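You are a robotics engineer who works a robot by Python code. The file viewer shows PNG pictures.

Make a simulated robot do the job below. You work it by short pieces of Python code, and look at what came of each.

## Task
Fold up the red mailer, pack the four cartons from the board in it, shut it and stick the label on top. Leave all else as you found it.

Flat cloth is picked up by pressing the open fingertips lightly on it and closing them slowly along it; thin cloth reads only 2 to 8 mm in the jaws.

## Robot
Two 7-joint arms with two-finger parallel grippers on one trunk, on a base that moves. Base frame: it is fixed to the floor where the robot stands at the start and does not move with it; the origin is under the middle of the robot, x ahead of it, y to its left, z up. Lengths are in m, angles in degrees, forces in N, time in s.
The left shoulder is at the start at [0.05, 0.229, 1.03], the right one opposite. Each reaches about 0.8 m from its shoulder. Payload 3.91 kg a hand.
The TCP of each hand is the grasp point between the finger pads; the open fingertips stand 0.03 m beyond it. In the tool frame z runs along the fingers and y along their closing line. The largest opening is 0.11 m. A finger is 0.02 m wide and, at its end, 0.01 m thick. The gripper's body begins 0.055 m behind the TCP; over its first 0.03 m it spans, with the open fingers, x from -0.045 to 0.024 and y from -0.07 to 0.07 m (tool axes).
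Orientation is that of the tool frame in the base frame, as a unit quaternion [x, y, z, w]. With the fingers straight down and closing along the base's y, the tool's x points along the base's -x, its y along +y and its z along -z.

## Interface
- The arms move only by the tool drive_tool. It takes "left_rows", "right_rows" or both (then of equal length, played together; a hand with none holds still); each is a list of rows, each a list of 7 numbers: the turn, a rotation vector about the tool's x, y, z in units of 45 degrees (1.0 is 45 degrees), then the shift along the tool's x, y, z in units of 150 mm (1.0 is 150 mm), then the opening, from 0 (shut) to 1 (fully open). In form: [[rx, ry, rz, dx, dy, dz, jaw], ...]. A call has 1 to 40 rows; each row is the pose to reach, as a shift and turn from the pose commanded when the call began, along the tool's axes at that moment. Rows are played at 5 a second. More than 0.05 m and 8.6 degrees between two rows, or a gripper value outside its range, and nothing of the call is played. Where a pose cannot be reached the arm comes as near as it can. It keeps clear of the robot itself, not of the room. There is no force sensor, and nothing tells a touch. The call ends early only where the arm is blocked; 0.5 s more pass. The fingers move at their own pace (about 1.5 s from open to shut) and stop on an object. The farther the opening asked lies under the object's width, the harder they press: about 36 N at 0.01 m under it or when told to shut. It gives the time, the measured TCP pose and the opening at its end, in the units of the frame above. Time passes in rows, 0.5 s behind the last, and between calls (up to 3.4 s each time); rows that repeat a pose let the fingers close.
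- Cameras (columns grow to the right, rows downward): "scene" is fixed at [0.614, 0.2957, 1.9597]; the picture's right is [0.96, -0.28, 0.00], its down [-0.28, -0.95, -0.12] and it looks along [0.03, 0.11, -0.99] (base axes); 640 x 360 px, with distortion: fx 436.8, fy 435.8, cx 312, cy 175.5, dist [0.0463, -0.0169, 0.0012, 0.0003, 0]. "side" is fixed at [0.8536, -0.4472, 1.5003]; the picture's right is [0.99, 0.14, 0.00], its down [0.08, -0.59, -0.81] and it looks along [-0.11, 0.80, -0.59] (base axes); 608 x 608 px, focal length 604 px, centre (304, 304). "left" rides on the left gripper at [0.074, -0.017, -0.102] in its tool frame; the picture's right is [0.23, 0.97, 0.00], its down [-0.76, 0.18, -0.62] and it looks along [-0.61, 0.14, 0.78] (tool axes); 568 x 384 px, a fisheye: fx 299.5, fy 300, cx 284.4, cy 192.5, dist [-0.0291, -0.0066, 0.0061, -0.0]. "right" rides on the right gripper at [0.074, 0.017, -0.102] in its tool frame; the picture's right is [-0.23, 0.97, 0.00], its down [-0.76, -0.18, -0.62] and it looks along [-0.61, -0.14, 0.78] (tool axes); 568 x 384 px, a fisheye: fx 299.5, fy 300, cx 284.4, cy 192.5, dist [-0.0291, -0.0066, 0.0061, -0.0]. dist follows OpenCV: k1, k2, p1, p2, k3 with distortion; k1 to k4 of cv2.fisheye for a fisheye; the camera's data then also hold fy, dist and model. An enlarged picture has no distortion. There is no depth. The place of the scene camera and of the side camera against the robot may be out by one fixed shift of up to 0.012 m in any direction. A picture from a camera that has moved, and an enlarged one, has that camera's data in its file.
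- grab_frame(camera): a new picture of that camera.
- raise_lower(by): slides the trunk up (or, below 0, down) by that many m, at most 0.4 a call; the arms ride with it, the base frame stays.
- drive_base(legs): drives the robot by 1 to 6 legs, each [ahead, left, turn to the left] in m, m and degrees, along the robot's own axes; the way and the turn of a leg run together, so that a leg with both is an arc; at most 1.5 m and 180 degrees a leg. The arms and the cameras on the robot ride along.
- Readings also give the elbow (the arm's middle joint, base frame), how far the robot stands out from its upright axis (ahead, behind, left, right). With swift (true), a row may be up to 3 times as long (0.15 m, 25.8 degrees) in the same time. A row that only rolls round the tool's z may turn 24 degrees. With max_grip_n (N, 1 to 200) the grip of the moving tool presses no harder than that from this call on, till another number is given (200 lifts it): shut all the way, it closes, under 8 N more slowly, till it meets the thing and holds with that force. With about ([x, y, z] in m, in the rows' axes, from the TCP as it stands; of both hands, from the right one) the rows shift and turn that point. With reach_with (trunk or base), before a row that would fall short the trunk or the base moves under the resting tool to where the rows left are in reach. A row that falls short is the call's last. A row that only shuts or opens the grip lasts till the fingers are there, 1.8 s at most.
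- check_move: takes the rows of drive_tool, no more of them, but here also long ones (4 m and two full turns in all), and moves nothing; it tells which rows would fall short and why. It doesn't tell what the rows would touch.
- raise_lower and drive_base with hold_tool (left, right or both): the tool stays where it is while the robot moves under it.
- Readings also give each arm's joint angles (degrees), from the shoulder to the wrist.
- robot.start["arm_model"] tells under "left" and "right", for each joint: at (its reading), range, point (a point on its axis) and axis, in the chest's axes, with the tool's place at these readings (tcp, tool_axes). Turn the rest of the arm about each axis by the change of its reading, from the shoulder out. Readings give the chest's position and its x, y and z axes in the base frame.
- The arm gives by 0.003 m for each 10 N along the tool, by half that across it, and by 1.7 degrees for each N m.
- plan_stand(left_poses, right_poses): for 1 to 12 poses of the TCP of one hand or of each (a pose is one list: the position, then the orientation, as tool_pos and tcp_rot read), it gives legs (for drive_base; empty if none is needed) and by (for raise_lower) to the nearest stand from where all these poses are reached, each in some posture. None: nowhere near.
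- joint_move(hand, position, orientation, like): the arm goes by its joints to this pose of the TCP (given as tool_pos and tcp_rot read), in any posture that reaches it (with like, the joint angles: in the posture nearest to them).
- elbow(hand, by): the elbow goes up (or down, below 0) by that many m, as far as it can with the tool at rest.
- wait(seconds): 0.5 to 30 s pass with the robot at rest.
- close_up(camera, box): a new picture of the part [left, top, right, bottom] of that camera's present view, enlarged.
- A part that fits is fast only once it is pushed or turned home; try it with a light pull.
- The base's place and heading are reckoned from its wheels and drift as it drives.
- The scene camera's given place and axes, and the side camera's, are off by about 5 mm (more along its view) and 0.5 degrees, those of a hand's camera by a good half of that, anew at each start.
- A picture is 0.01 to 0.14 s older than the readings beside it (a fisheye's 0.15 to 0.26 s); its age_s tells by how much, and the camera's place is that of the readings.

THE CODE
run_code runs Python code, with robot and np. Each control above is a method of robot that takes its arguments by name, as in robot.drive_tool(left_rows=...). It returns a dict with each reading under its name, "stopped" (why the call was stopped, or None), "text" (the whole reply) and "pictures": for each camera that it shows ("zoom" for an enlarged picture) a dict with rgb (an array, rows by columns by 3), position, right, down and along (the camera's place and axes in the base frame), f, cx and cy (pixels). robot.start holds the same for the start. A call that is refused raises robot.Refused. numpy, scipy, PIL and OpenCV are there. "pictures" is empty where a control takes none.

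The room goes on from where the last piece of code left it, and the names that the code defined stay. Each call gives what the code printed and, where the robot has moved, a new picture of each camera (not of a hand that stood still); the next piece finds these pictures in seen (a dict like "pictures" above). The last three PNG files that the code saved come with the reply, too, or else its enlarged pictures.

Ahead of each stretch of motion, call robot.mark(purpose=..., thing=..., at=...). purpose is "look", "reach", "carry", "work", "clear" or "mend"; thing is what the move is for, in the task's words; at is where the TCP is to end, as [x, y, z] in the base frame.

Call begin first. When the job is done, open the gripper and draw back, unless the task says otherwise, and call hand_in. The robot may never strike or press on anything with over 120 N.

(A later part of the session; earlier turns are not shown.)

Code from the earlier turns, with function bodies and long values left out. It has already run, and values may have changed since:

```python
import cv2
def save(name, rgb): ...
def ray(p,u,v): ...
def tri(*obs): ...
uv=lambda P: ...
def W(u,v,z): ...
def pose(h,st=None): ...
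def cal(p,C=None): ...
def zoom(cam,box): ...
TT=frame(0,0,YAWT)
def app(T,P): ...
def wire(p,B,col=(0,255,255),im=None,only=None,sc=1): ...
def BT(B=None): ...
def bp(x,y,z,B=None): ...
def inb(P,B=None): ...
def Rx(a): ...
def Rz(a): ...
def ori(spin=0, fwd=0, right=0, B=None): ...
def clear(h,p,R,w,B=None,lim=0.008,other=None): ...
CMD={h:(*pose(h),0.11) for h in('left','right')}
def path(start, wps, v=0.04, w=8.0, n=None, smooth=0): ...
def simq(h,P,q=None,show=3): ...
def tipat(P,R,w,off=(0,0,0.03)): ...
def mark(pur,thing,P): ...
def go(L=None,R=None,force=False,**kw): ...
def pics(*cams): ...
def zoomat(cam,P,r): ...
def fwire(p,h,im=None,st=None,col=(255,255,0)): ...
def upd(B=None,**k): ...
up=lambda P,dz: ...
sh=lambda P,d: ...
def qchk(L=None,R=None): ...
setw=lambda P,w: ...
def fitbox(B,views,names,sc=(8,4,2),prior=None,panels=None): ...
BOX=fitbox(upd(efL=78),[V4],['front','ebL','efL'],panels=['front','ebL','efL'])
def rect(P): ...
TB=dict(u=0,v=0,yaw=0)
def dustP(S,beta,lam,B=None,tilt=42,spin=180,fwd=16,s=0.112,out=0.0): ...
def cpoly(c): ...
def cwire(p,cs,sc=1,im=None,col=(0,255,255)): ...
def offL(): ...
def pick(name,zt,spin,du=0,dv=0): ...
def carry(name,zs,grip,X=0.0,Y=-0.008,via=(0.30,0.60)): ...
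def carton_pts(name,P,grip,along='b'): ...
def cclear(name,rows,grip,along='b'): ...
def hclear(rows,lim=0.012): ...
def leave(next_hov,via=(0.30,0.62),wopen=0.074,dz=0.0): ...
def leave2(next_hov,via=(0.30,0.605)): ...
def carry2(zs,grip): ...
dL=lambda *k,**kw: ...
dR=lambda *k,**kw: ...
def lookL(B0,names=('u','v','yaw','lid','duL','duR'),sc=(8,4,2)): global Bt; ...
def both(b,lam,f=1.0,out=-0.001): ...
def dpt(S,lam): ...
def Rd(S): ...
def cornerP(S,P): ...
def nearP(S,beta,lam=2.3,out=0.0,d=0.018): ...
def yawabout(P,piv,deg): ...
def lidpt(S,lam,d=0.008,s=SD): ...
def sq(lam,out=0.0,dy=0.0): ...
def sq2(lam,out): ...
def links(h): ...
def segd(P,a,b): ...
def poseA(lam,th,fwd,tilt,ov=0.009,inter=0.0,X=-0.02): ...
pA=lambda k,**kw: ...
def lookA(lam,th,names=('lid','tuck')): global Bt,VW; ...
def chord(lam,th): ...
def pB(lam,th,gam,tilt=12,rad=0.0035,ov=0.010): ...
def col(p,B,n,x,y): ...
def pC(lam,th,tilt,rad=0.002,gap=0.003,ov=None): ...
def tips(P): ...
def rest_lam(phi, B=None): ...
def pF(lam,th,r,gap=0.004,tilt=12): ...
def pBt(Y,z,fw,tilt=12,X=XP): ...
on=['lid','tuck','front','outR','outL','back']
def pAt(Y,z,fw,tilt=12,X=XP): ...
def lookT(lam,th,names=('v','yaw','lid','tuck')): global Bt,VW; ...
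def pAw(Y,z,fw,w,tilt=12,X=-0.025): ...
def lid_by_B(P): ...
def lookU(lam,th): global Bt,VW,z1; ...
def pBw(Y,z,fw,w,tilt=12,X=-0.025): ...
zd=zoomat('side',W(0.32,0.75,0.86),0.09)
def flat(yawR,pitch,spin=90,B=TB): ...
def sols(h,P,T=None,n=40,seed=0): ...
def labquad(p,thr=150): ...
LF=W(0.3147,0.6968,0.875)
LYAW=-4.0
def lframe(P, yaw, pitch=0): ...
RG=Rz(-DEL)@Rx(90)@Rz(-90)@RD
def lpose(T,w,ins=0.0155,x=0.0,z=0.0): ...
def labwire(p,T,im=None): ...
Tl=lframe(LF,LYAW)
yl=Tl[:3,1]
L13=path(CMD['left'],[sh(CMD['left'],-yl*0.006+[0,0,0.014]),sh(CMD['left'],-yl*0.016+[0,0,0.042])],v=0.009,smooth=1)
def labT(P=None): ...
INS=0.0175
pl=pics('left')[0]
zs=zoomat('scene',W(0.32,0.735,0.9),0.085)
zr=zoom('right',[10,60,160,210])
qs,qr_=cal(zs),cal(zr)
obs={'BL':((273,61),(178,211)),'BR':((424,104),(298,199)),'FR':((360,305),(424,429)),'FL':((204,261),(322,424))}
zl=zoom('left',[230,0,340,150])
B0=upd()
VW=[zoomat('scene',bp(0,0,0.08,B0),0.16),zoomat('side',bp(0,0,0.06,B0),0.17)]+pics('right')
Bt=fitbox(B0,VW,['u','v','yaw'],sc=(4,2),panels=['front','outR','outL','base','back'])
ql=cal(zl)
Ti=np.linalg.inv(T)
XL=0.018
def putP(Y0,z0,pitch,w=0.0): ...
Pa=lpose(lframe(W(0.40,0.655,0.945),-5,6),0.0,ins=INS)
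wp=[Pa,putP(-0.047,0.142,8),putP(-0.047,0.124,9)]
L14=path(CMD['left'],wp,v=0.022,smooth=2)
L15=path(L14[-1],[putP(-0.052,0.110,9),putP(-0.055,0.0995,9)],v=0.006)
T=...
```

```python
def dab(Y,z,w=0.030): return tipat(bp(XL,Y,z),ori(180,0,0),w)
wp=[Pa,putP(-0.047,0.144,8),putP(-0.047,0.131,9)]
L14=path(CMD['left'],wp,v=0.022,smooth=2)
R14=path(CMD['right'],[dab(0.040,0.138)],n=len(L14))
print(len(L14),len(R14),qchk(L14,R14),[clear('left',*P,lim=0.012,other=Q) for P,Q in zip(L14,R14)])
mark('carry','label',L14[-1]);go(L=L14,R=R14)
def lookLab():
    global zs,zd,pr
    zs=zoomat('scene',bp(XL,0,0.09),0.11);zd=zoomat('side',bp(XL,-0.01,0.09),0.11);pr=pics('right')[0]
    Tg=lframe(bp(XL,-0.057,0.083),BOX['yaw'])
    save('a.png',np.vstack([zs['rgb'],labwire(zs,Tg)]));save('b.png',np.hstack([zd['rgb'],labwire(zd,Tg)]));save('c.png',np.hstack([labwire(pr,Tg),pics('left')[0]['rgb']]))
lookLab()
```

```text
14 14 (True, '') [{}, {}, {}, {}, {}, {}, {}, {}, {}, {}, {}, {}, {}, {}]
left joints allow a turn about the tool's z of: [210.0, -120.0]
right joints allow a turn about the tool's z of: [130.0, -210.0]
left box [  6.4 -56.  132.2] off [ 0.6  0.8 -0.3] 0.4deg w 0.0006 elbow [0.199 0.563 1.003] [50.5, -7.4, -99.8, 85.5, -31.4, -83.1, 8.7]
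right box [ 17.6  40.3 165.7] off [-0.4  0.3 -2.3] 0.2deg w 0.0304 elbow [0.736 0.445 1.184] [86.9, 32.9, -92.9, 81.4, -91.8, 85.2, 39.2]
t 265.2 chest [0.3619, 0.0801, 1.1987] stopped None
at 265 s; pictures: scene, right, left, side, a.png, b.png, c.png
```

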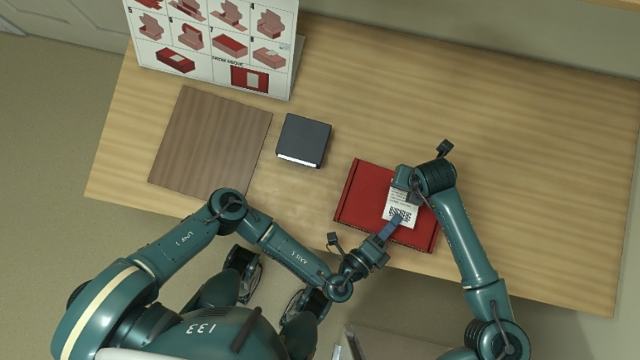

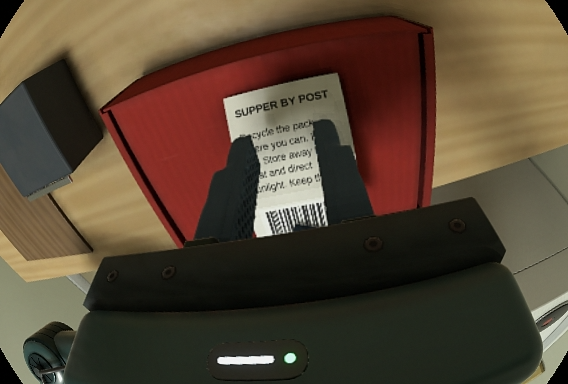

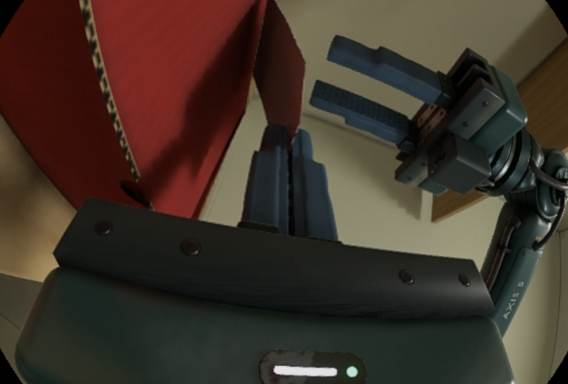

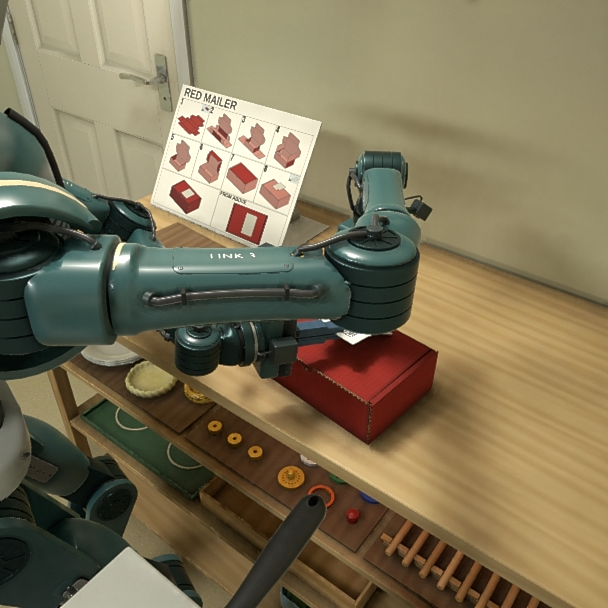

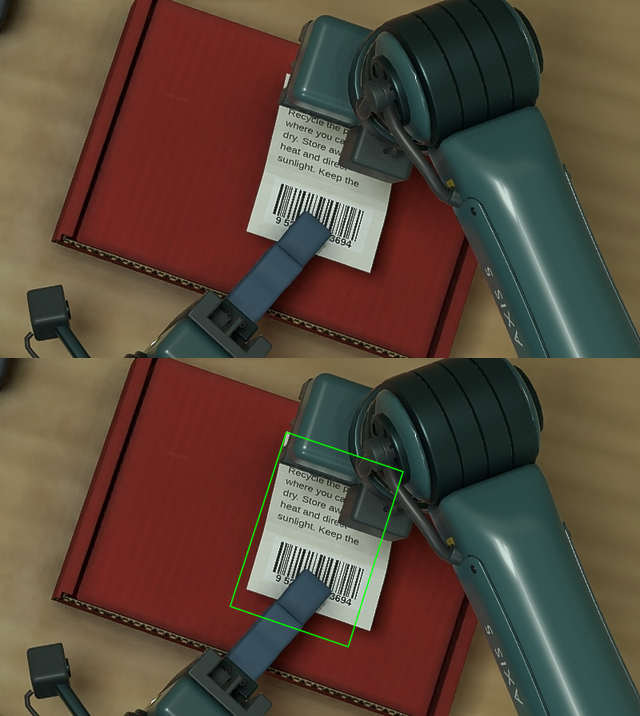

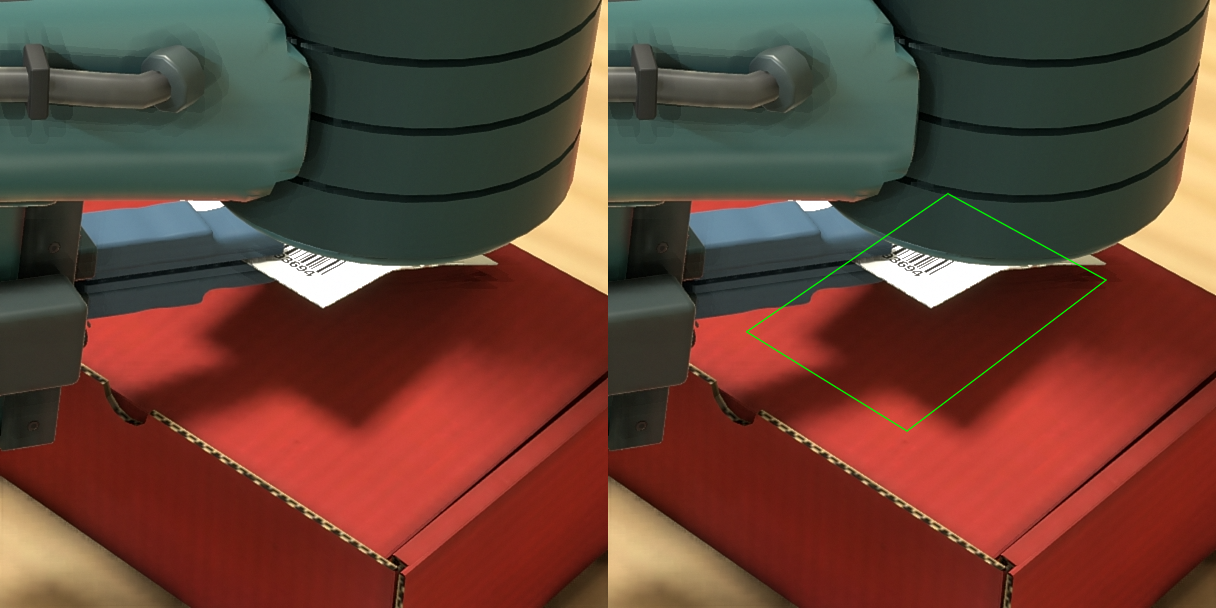

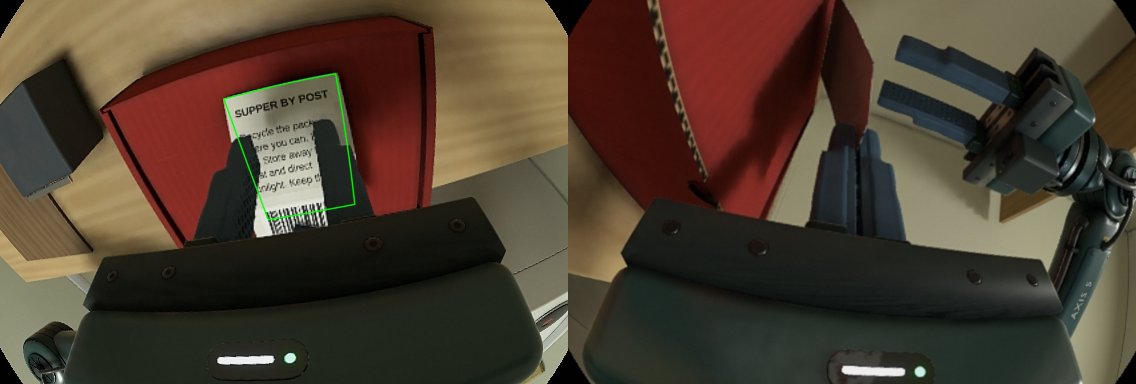

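```python
L15=path(CMD['left'],[putP(-0.047,0.124,9),putP(-0.052,0.111,9),putP(-0.055,0.1005,9)],v=0.007)
Rd=[dab(0.040,z) for z in(0.134,0.128,0.121,0.113,0.104)][:len(L15)]
Rd+=[dab(0.039,z) for z in(0.096,0.089,0.084,0.080)]
L15=L15+[L15[-1]]*(len(Rd)-len(L15))
print(len(L15),len(Rd),qchk(L15,Rd),clear('left',*L15[-1],lim=0.01,other=Rd[-1]))
mark('work','label (lay it on the lid and press it)',Rd[-1]);go(L=L15,R=Rd)
lookLab()
```

```text
9 9 (True, '') {'f-:front': 7.5, 'f-:lid': 3.8, 'f-:tuck': 8.6}
left joints allow a turn about the tool's z of: [210.0, -120.0]
right joints allow a turn about the tool's z of: [130.0, -210.0]
left box [  6.8 -64.9 102.1] off [ 1.  -0.1  0.1] 0.2deg w 0.0006 elbow [0.2   0.552 0.99 ] [48.3, -8.5, -102.9, 81.3, -33.5, -82.3, 12.7]
right box [ 17.6  38.5 114.1] off [-0.4 -0.5  4.1] 0.1deg w 0.0304 elbow [0.734 0.448 1.159] [81.8, 31.9, -94.7, 79.3, -95.2, 80.0, 38.7]
t 267.2 chest [0.3626, 0.0792, 1.1978] stopped None
at 267 s; pictures: scene, right, left, side, a.png, b.png, c.png
```

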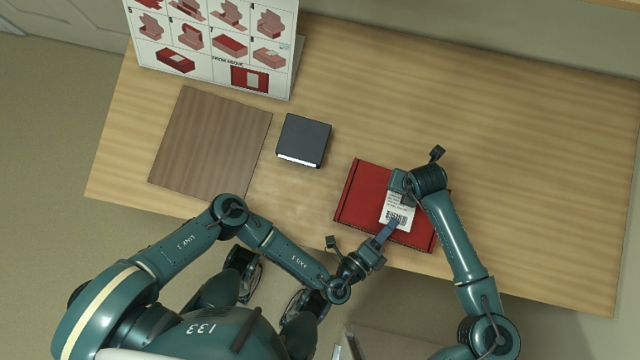

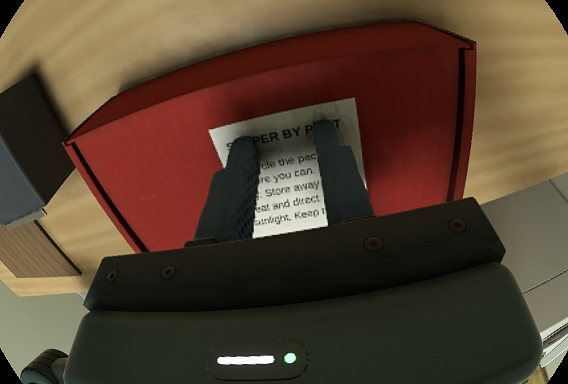

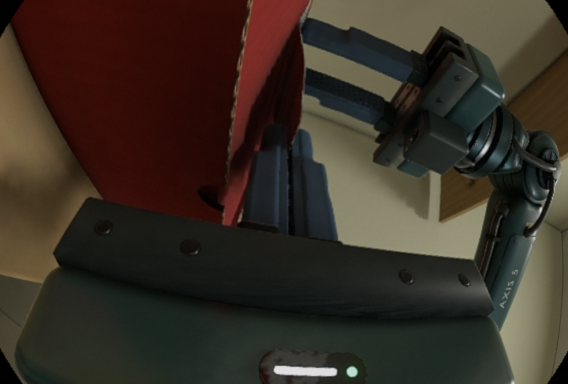

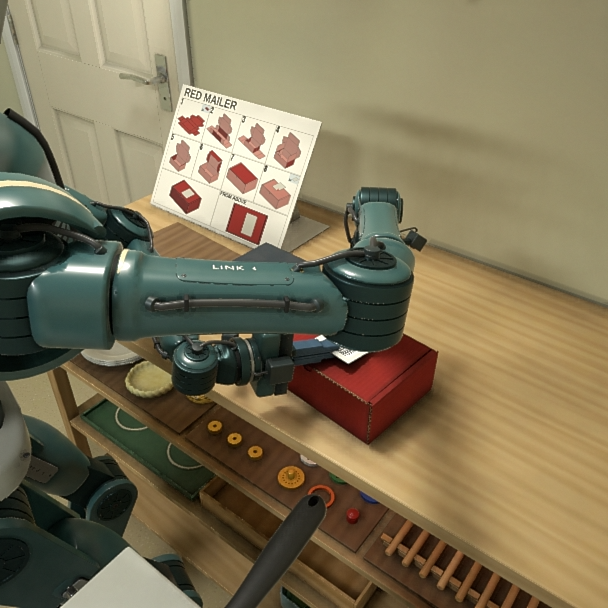

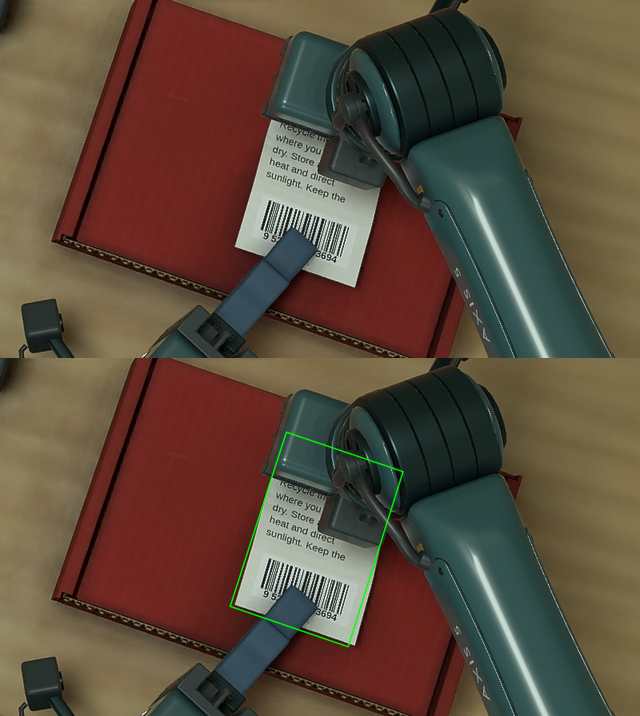

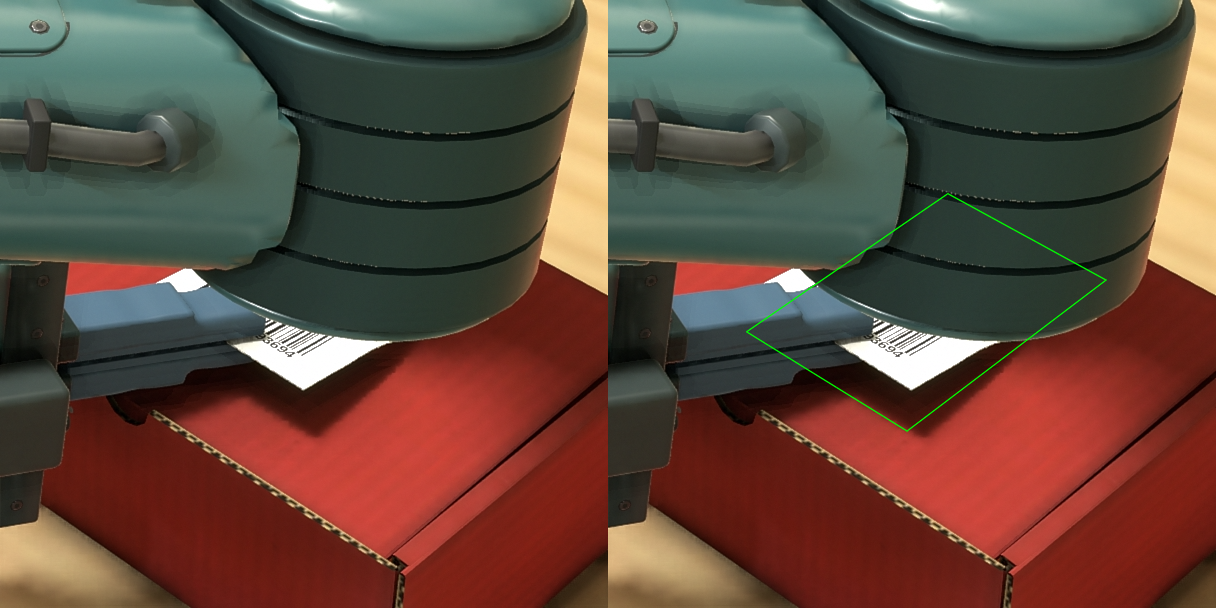

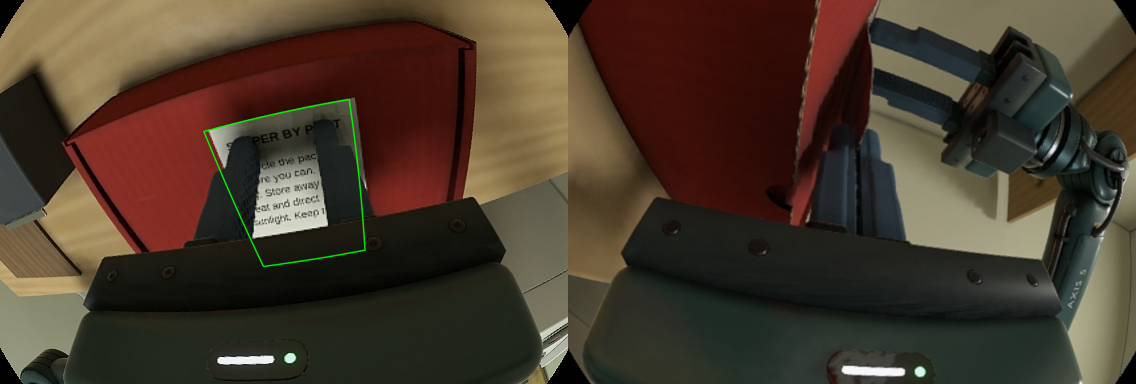

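```python
P0=CMD['left'];zt=P0[1][:,2]
P1=setw(up(P0,0.003),0.009);P2=sh(P1,-zt*0.034)
Rend=TT[:3,:3]@Rz(-3)@Rx(-9)@RG
P3=setw(sh(P1,-zt*0.055+np.array([0,0,0.025])),0.02)
P4=(W(0.36,0.585,0.985),Rend,0.10)
L16=[P1,P1]+path(P1,[P2],v=0.012)+path(P2,[P3,P4],v=0.03,smooth=1)
print(len(L16),qchk(L16),[clear('left',*P,lim=0.006,other=CMD['right']) for P in L16]);q=simq('left',L16,show=4)
```

```text
13 (True, '') [{'f-:front': 6.0, 'f-:lid': 2.3}, {'f-:front': 6.0, 'f-:lid': 2.3}, {'f-:front': 6.0, 'f-:lid': 4.1}, {'f-:front': 6.0, 'f-:lid': 5.8}, {}, {}, {}, {}, {}, {}, {}, {}, {}]
left 0 [  49   -8 -103   82  -33  -83   12] err 0mm 0 elbow [0.2  0.55 0.99]
left 4 [  47   -7 -104   89  -35  -88   10] err 0mm 0 elbow [0.19 0.55 0.99]
left 8 [  50    6 -105  113  -36  -99    4] err 0mm 0 elbow [0.13 0.58 0.99]
left 12 [  53   24 -108  133  -39 -103    4] err 0mm 0 elbow [0.04 0.6  1.02]
at 267 s; pictures: scene, side
```

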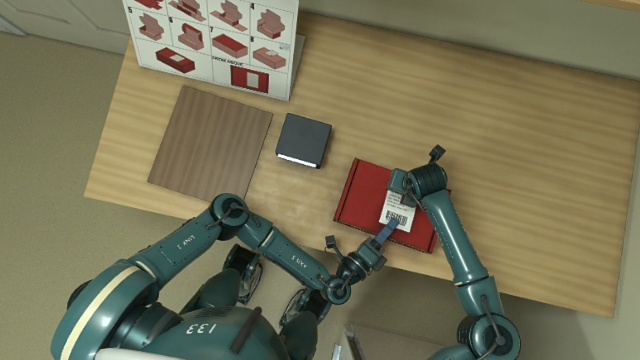

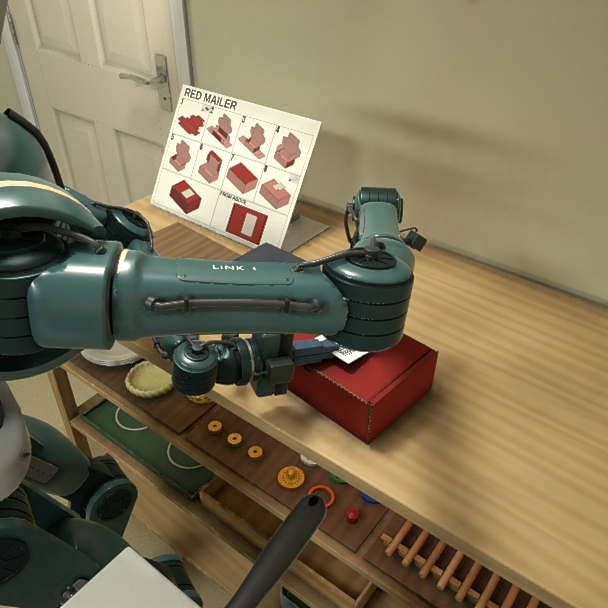

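```python
P4=(W(0.32,0.595,0.975),TT[:3,:3]@Rz(-14)@Rx(-9)@RG,0.11)
L16=[P1,P1]+path(P1,[P2],v=0.012)+path(P2,[P3,P4],v=0.033,smooth=1)
print(len(L16),qchk(L16),[clear('left',*P,lim=0.006,other=CMD['right']) for P in L16[4:]])
mark('clear','label',L16[-1]);go(L=L16)
lookLab()
```

```text
13 (True, '') [{}, {}, {}, {}, {}, {}, {}, {}, {}]
left joints allow a turn about the tool's z of: [210.0, -210.0]
left box [-241.4 -102.8  173.7] off [-1.3 -0.2 -1.3] 0.3deg w 0.1098 elbow [-0.048  0.602  1.059] [58.3, 40.3, -115.7, 138.8, -43.5, -85.2, 11.2]
right box [ 17.6  38.4 114. ] off [-0.4 -0.6  4. ] 0.3deg w 0.0306 elbow [0.733 0.445 1.157] [81.8, 32.1, -94.7, 79.6, -95.4, 79.8, 38.8]
t 271.0 chest [0.3625, 0.0793, 1.1976] stopped None
at 271 s; pictures: scene, left, side, a.png, b.png, c.png
```

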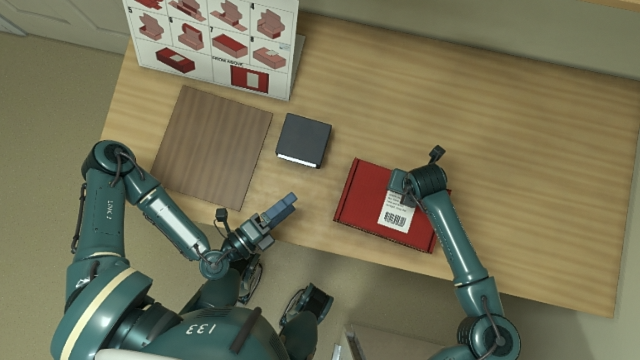

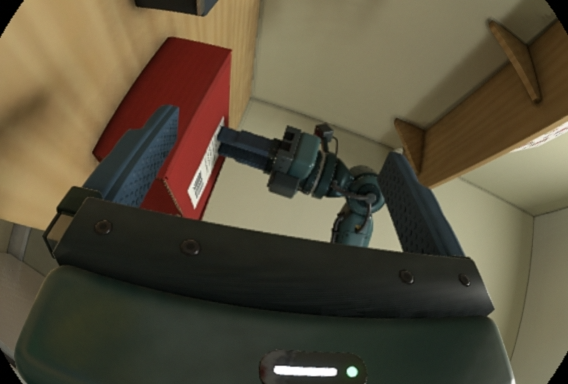

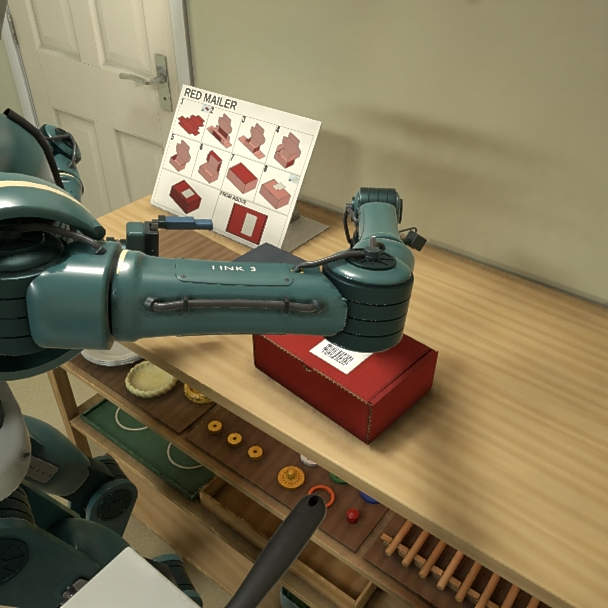

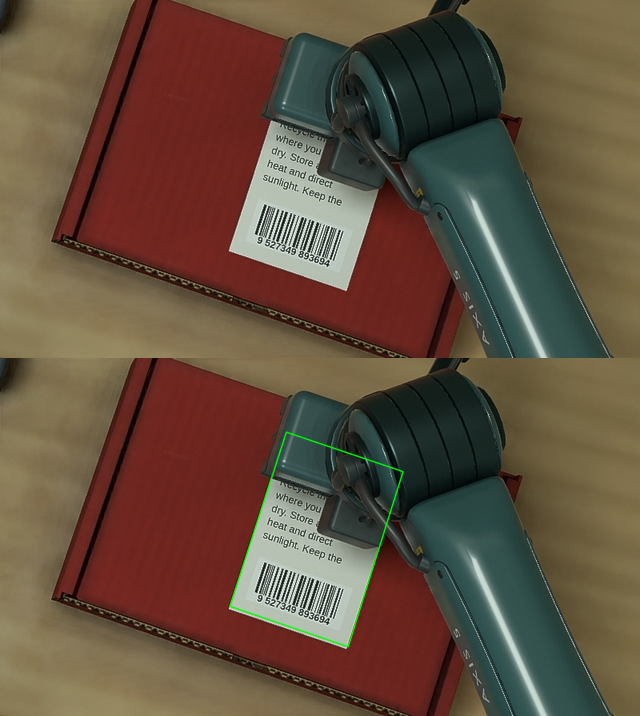

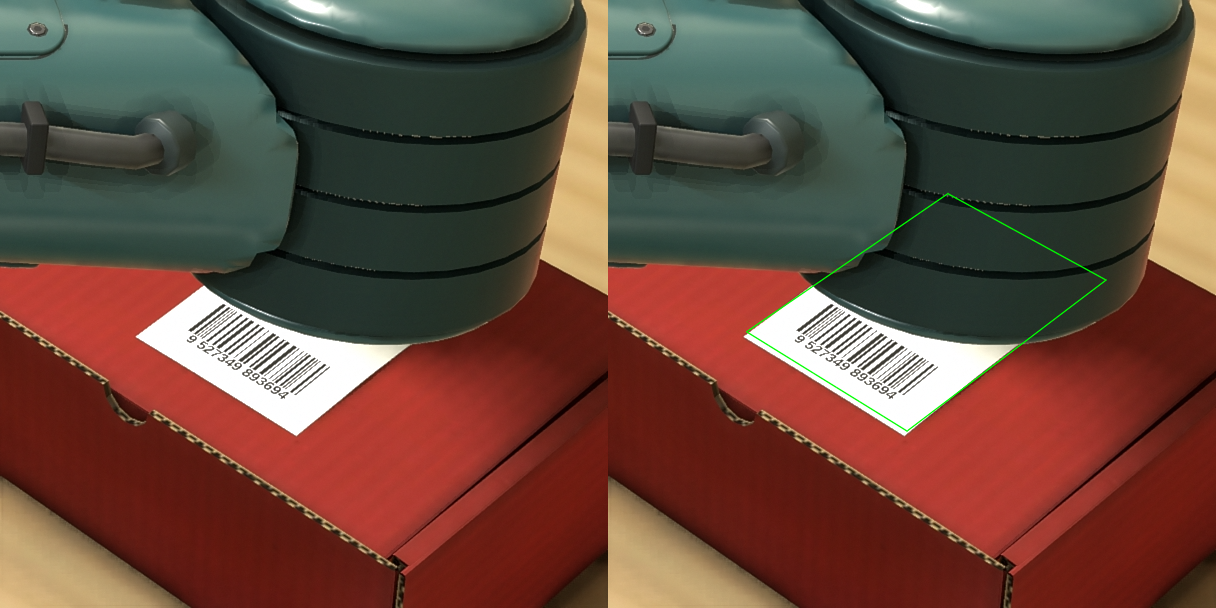

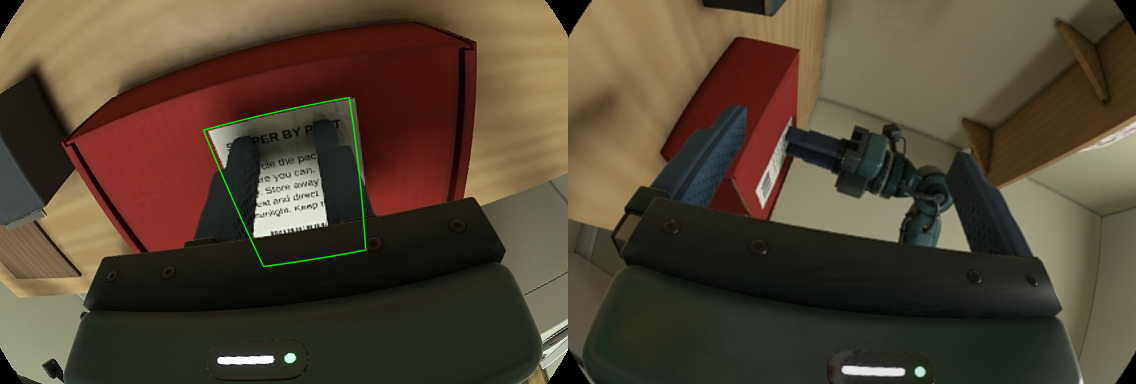

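```python
R17=[dab(0.039,0.089),dab(0.030,0.096),dab(0.010,0.096),dab(0.0,0.090),dab(0.0,0.084),dab(0.0,0.0792),dab(0.0,0.0790),dab(0.0,0.0790),
     dab(0.0,0.088),dab(-0.009,0.095),dab(-0.029,0.095),dab(-0.039,0.089),dab(-0.039,0.083),dab(-0.039,0.0782),dab(-0.039,0.0780)]
print(qchk(None,R17))
mark('work','label (press it down)',R17[-1]);go(R=R17)
lookLab()
Rf=(W(0.76,0.65,1.06),ori(180,0,0,TB),0.11)
R18=path(CMD['right'],[dab(-0.039,0.115,0.035),Rf],v=0.035,smooth=1)
print(len(R18),qchk(None,R18),[clear('right',*P,lim=0.01) for P in R18]);q=simq('right',R18,show=3)
```

```text
(True, '')
right joints allow a turn about the tool's z of: [120.0, -220.0]
left box [-241.5 -102.8  173.7] off [-1.4 -0.2 -1.3] 0.3deg w 0.1098 elbow [-0.046  0.604  1.061] [58.3, 40.3, -115.7, 138.7, -43.5, -85.2, 11.2]
right box [ 17.2 -39.  110.2] off [-0.8 -0.   2.2] 0.4deg w 0.0302 elbow [0.771 0.399 1.157] [80.7, 43.1, -95.5, 101.3, -99.3, 79.6, 50.0]
t 274.2 chest [0.3624, 0.0792, 1.1978] stopped None
7 (True, '') [{}, {}, {}, {}, {}, {}, {}]
right 0 [ 84  44 -94 102 -96  83  49] err 0mm 0 elbow [0.77 0.4  1.17]
right 3 [ 90  51 -91  95 -90  89  31] err 0mm 0 elbow [0.79 0.36 1.2 ]
right 6 [ 95  53 -89  80 -88  96  11] err 0mm 0 elbow [0.8  0.35 1.22]
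at 274 s; pictures: scene, right, side, a.png, b.png, c.png
```

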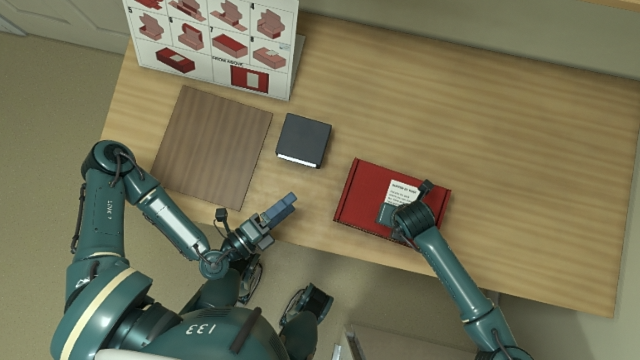

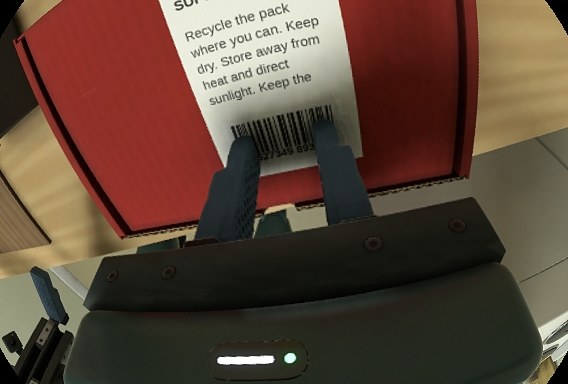

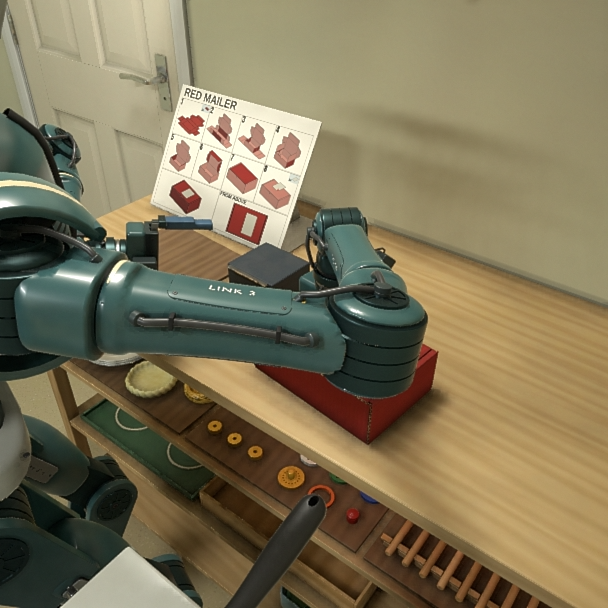

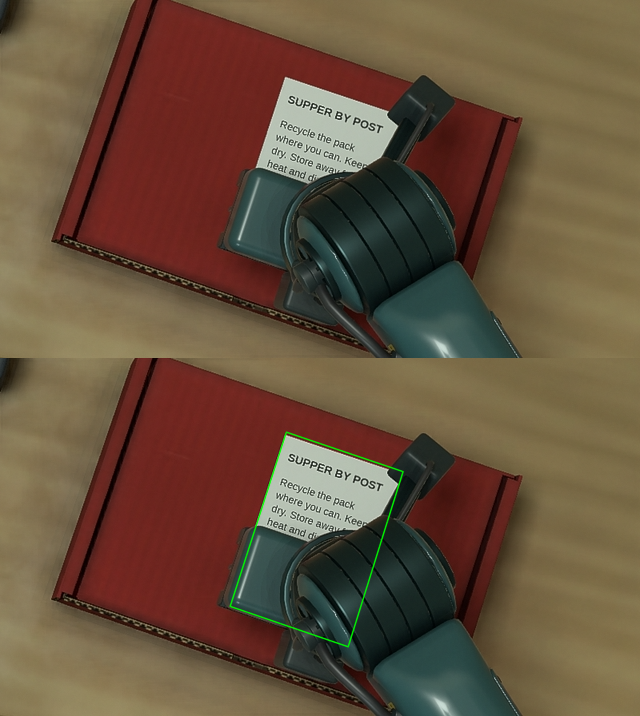

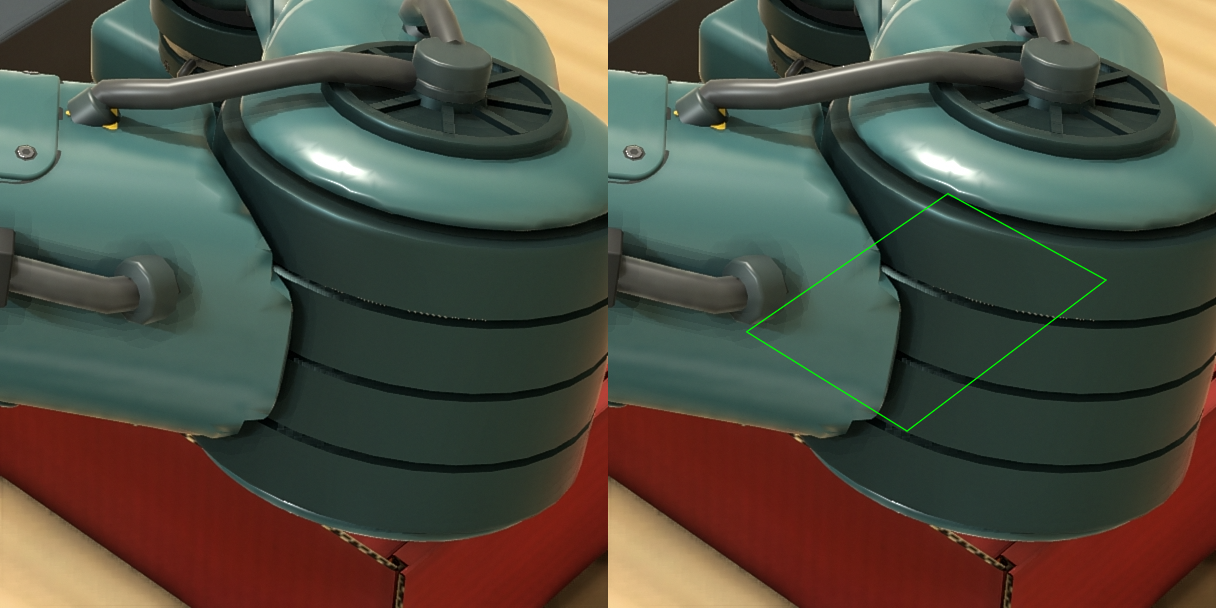

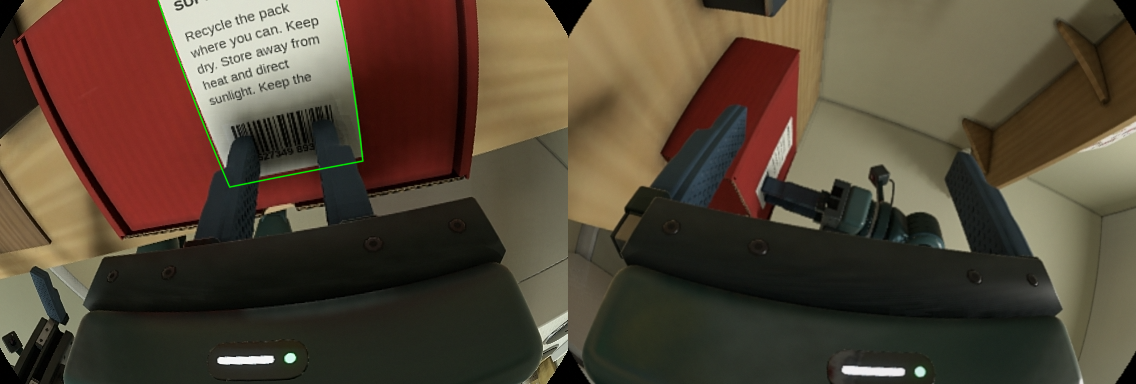

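```python
Rf=(W(0.77,0.70,1.08),ori(180,0,0,TB),0.11)
R18=path(CMD['right'],[dab(-0.039,0.118,0.033),Rf],v=0.035,smooth=1)
print(len(R18),qchk(None,R18),[clear('right',*P,lim=0.01) for P in R18])
mark('clear','red mailer',R18[-1]);go(R=R18,max_grip_n=200)
zs=zoomat('scene',bp(0,0,0.08),0.13);zd=zoomat('side',bp(0,0,0.05),0.17)
zl=zoom('left',[90,25,260,235])
save('a.png',zs['rgb']);save('b.png',zd['rgb']);save('c.png',np.clip(zl['rgb']*1.4,0,255).astype(np.uint8))
```

```text
8 (True, '') [{}, {}, {}, {}, {}, {}, {}, {}]
right joints allow a turn about the tool's z of: [160.0, -170.0]
left box [-240.5 -101.2  173.9] off [-0.4  1.4 -1.1] 0.3deg w 0.1098 elbow [-0.048  0.604  1.062] [58.2, 40.2, -115.8, 138.3, -43.7, -85.0, 11.4]
right box [194.   51.2 281.6] off [-0.8 -2.3  1.6] 0.1deg w 0.1096 elbow [0.772 0.397 1.227] [96.7, 43.2, -88.1, 63.4, -88.6, 98.0, 4.2]
t 276.2 chest [0.3614, 0.0797, 1.1998] stopped None
at 276 s; pictures: scene, right, side, a.png, b.png, c.png
```

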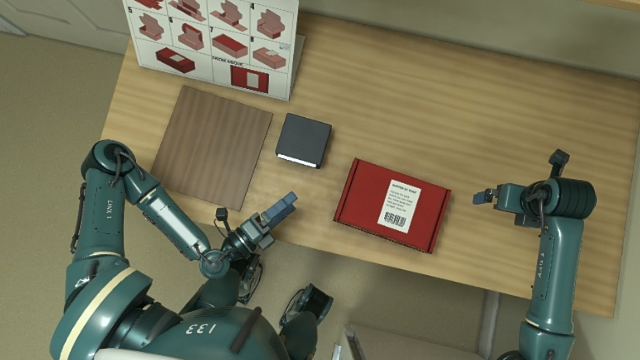

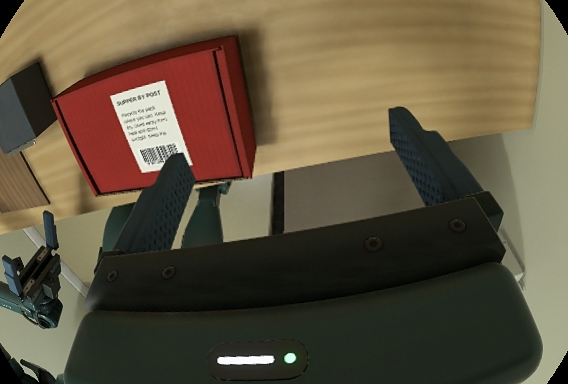

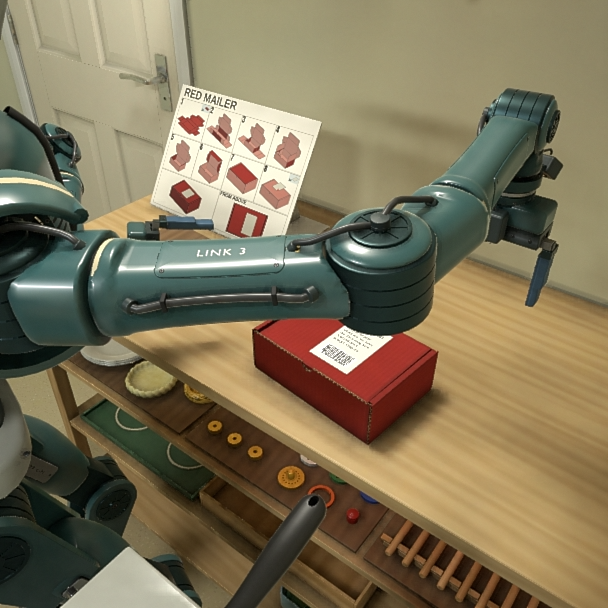

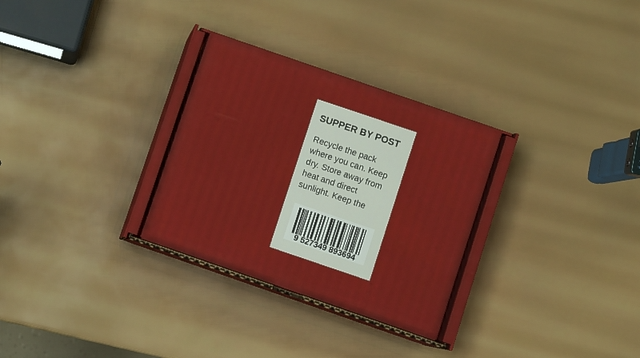

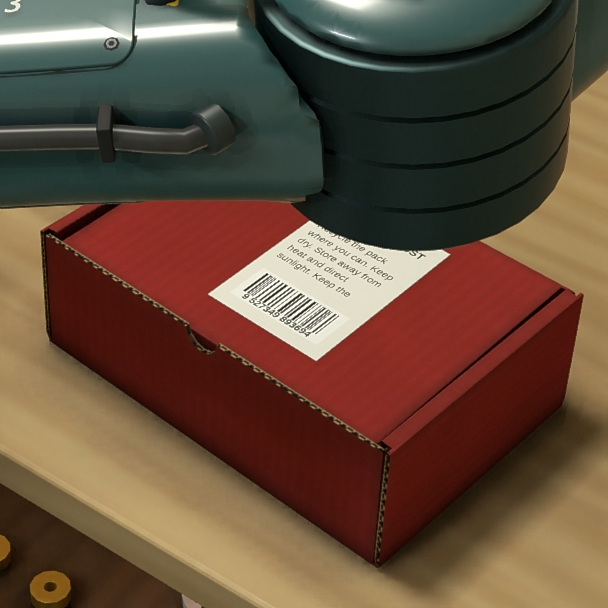

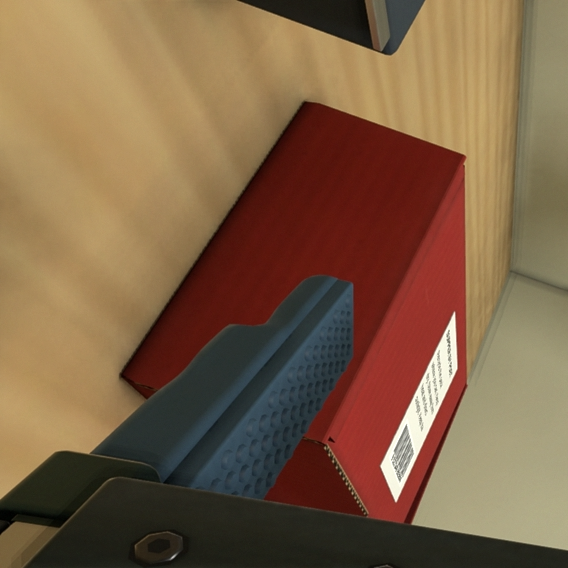

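```python
a0=zs['rgb'].astype(int);d0=zd['rgb'].astype(int)
robot.wait(seconds=4)
zs=zoomat('scene',bp(0,0,0.08),0.13);zd=zoomat('side',bp(0,0,0.05),0.17)
def shift(a,b): return np.round(cv2.phaseCorrelate(a.mean(2).astype(np.float32),b.mean(2).astype(np.float32))[0],2)
print('shift after waiting',shift(a0,zs['rgb'].astype(int)),shift(d0[250:470,30:450],zd['rgb'].astype(int)[250:470,30:450]))
n=pics('scene','side');s0=robot.start['pictures']
save('a.png',np.vstack([s0['scene']['rgb'],n[0]['rgb']]));save('b.png',np.hstack([s0['side']['rgb'],n[1]['rgb']]))
save('c.png',np.hstack([zoom('right',[40,20,270,210])['rgb']]))
```

```text
shift after waiting [-0.   -0.05] [0.   0.47]
at 280 s; pictures: scene, side, a.png, b.png, c.png
```

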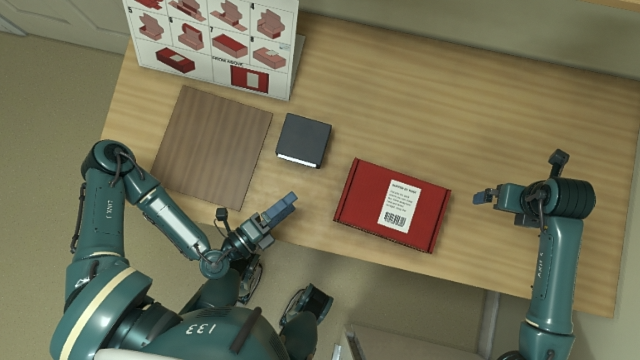

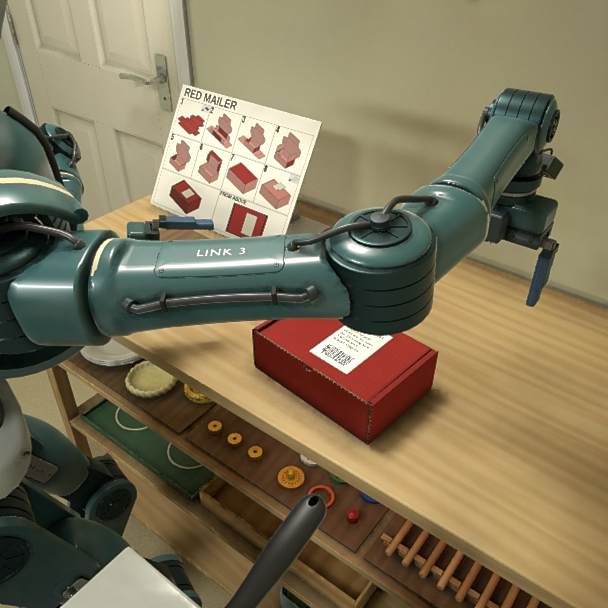

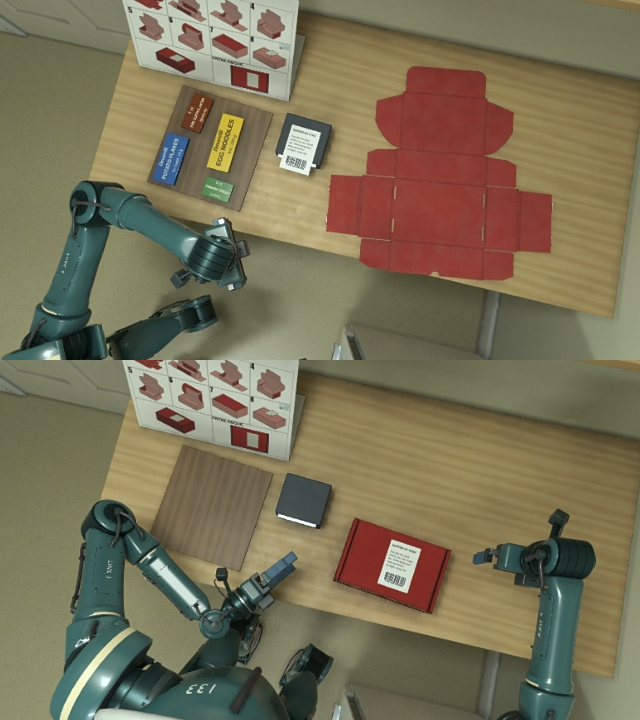

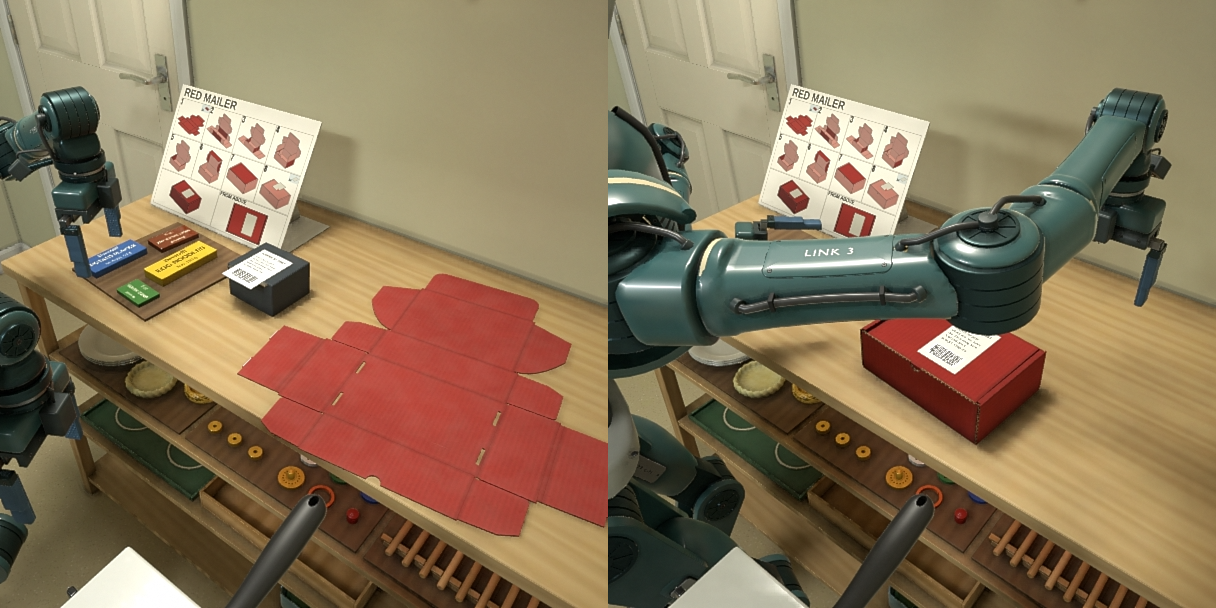

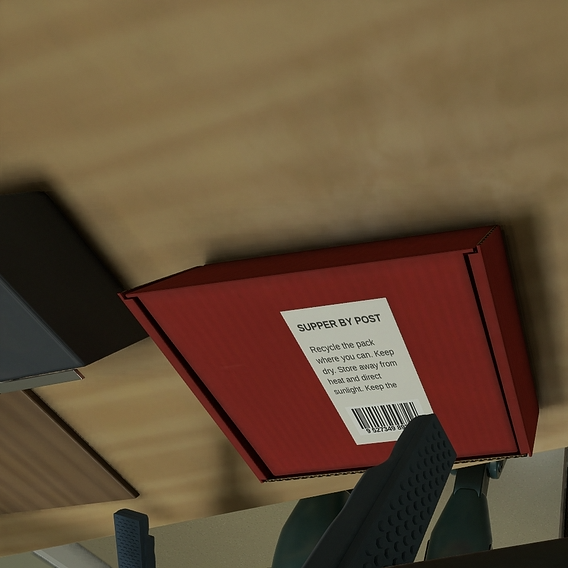

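Request:
hand_in()

```text
Handed in.
```

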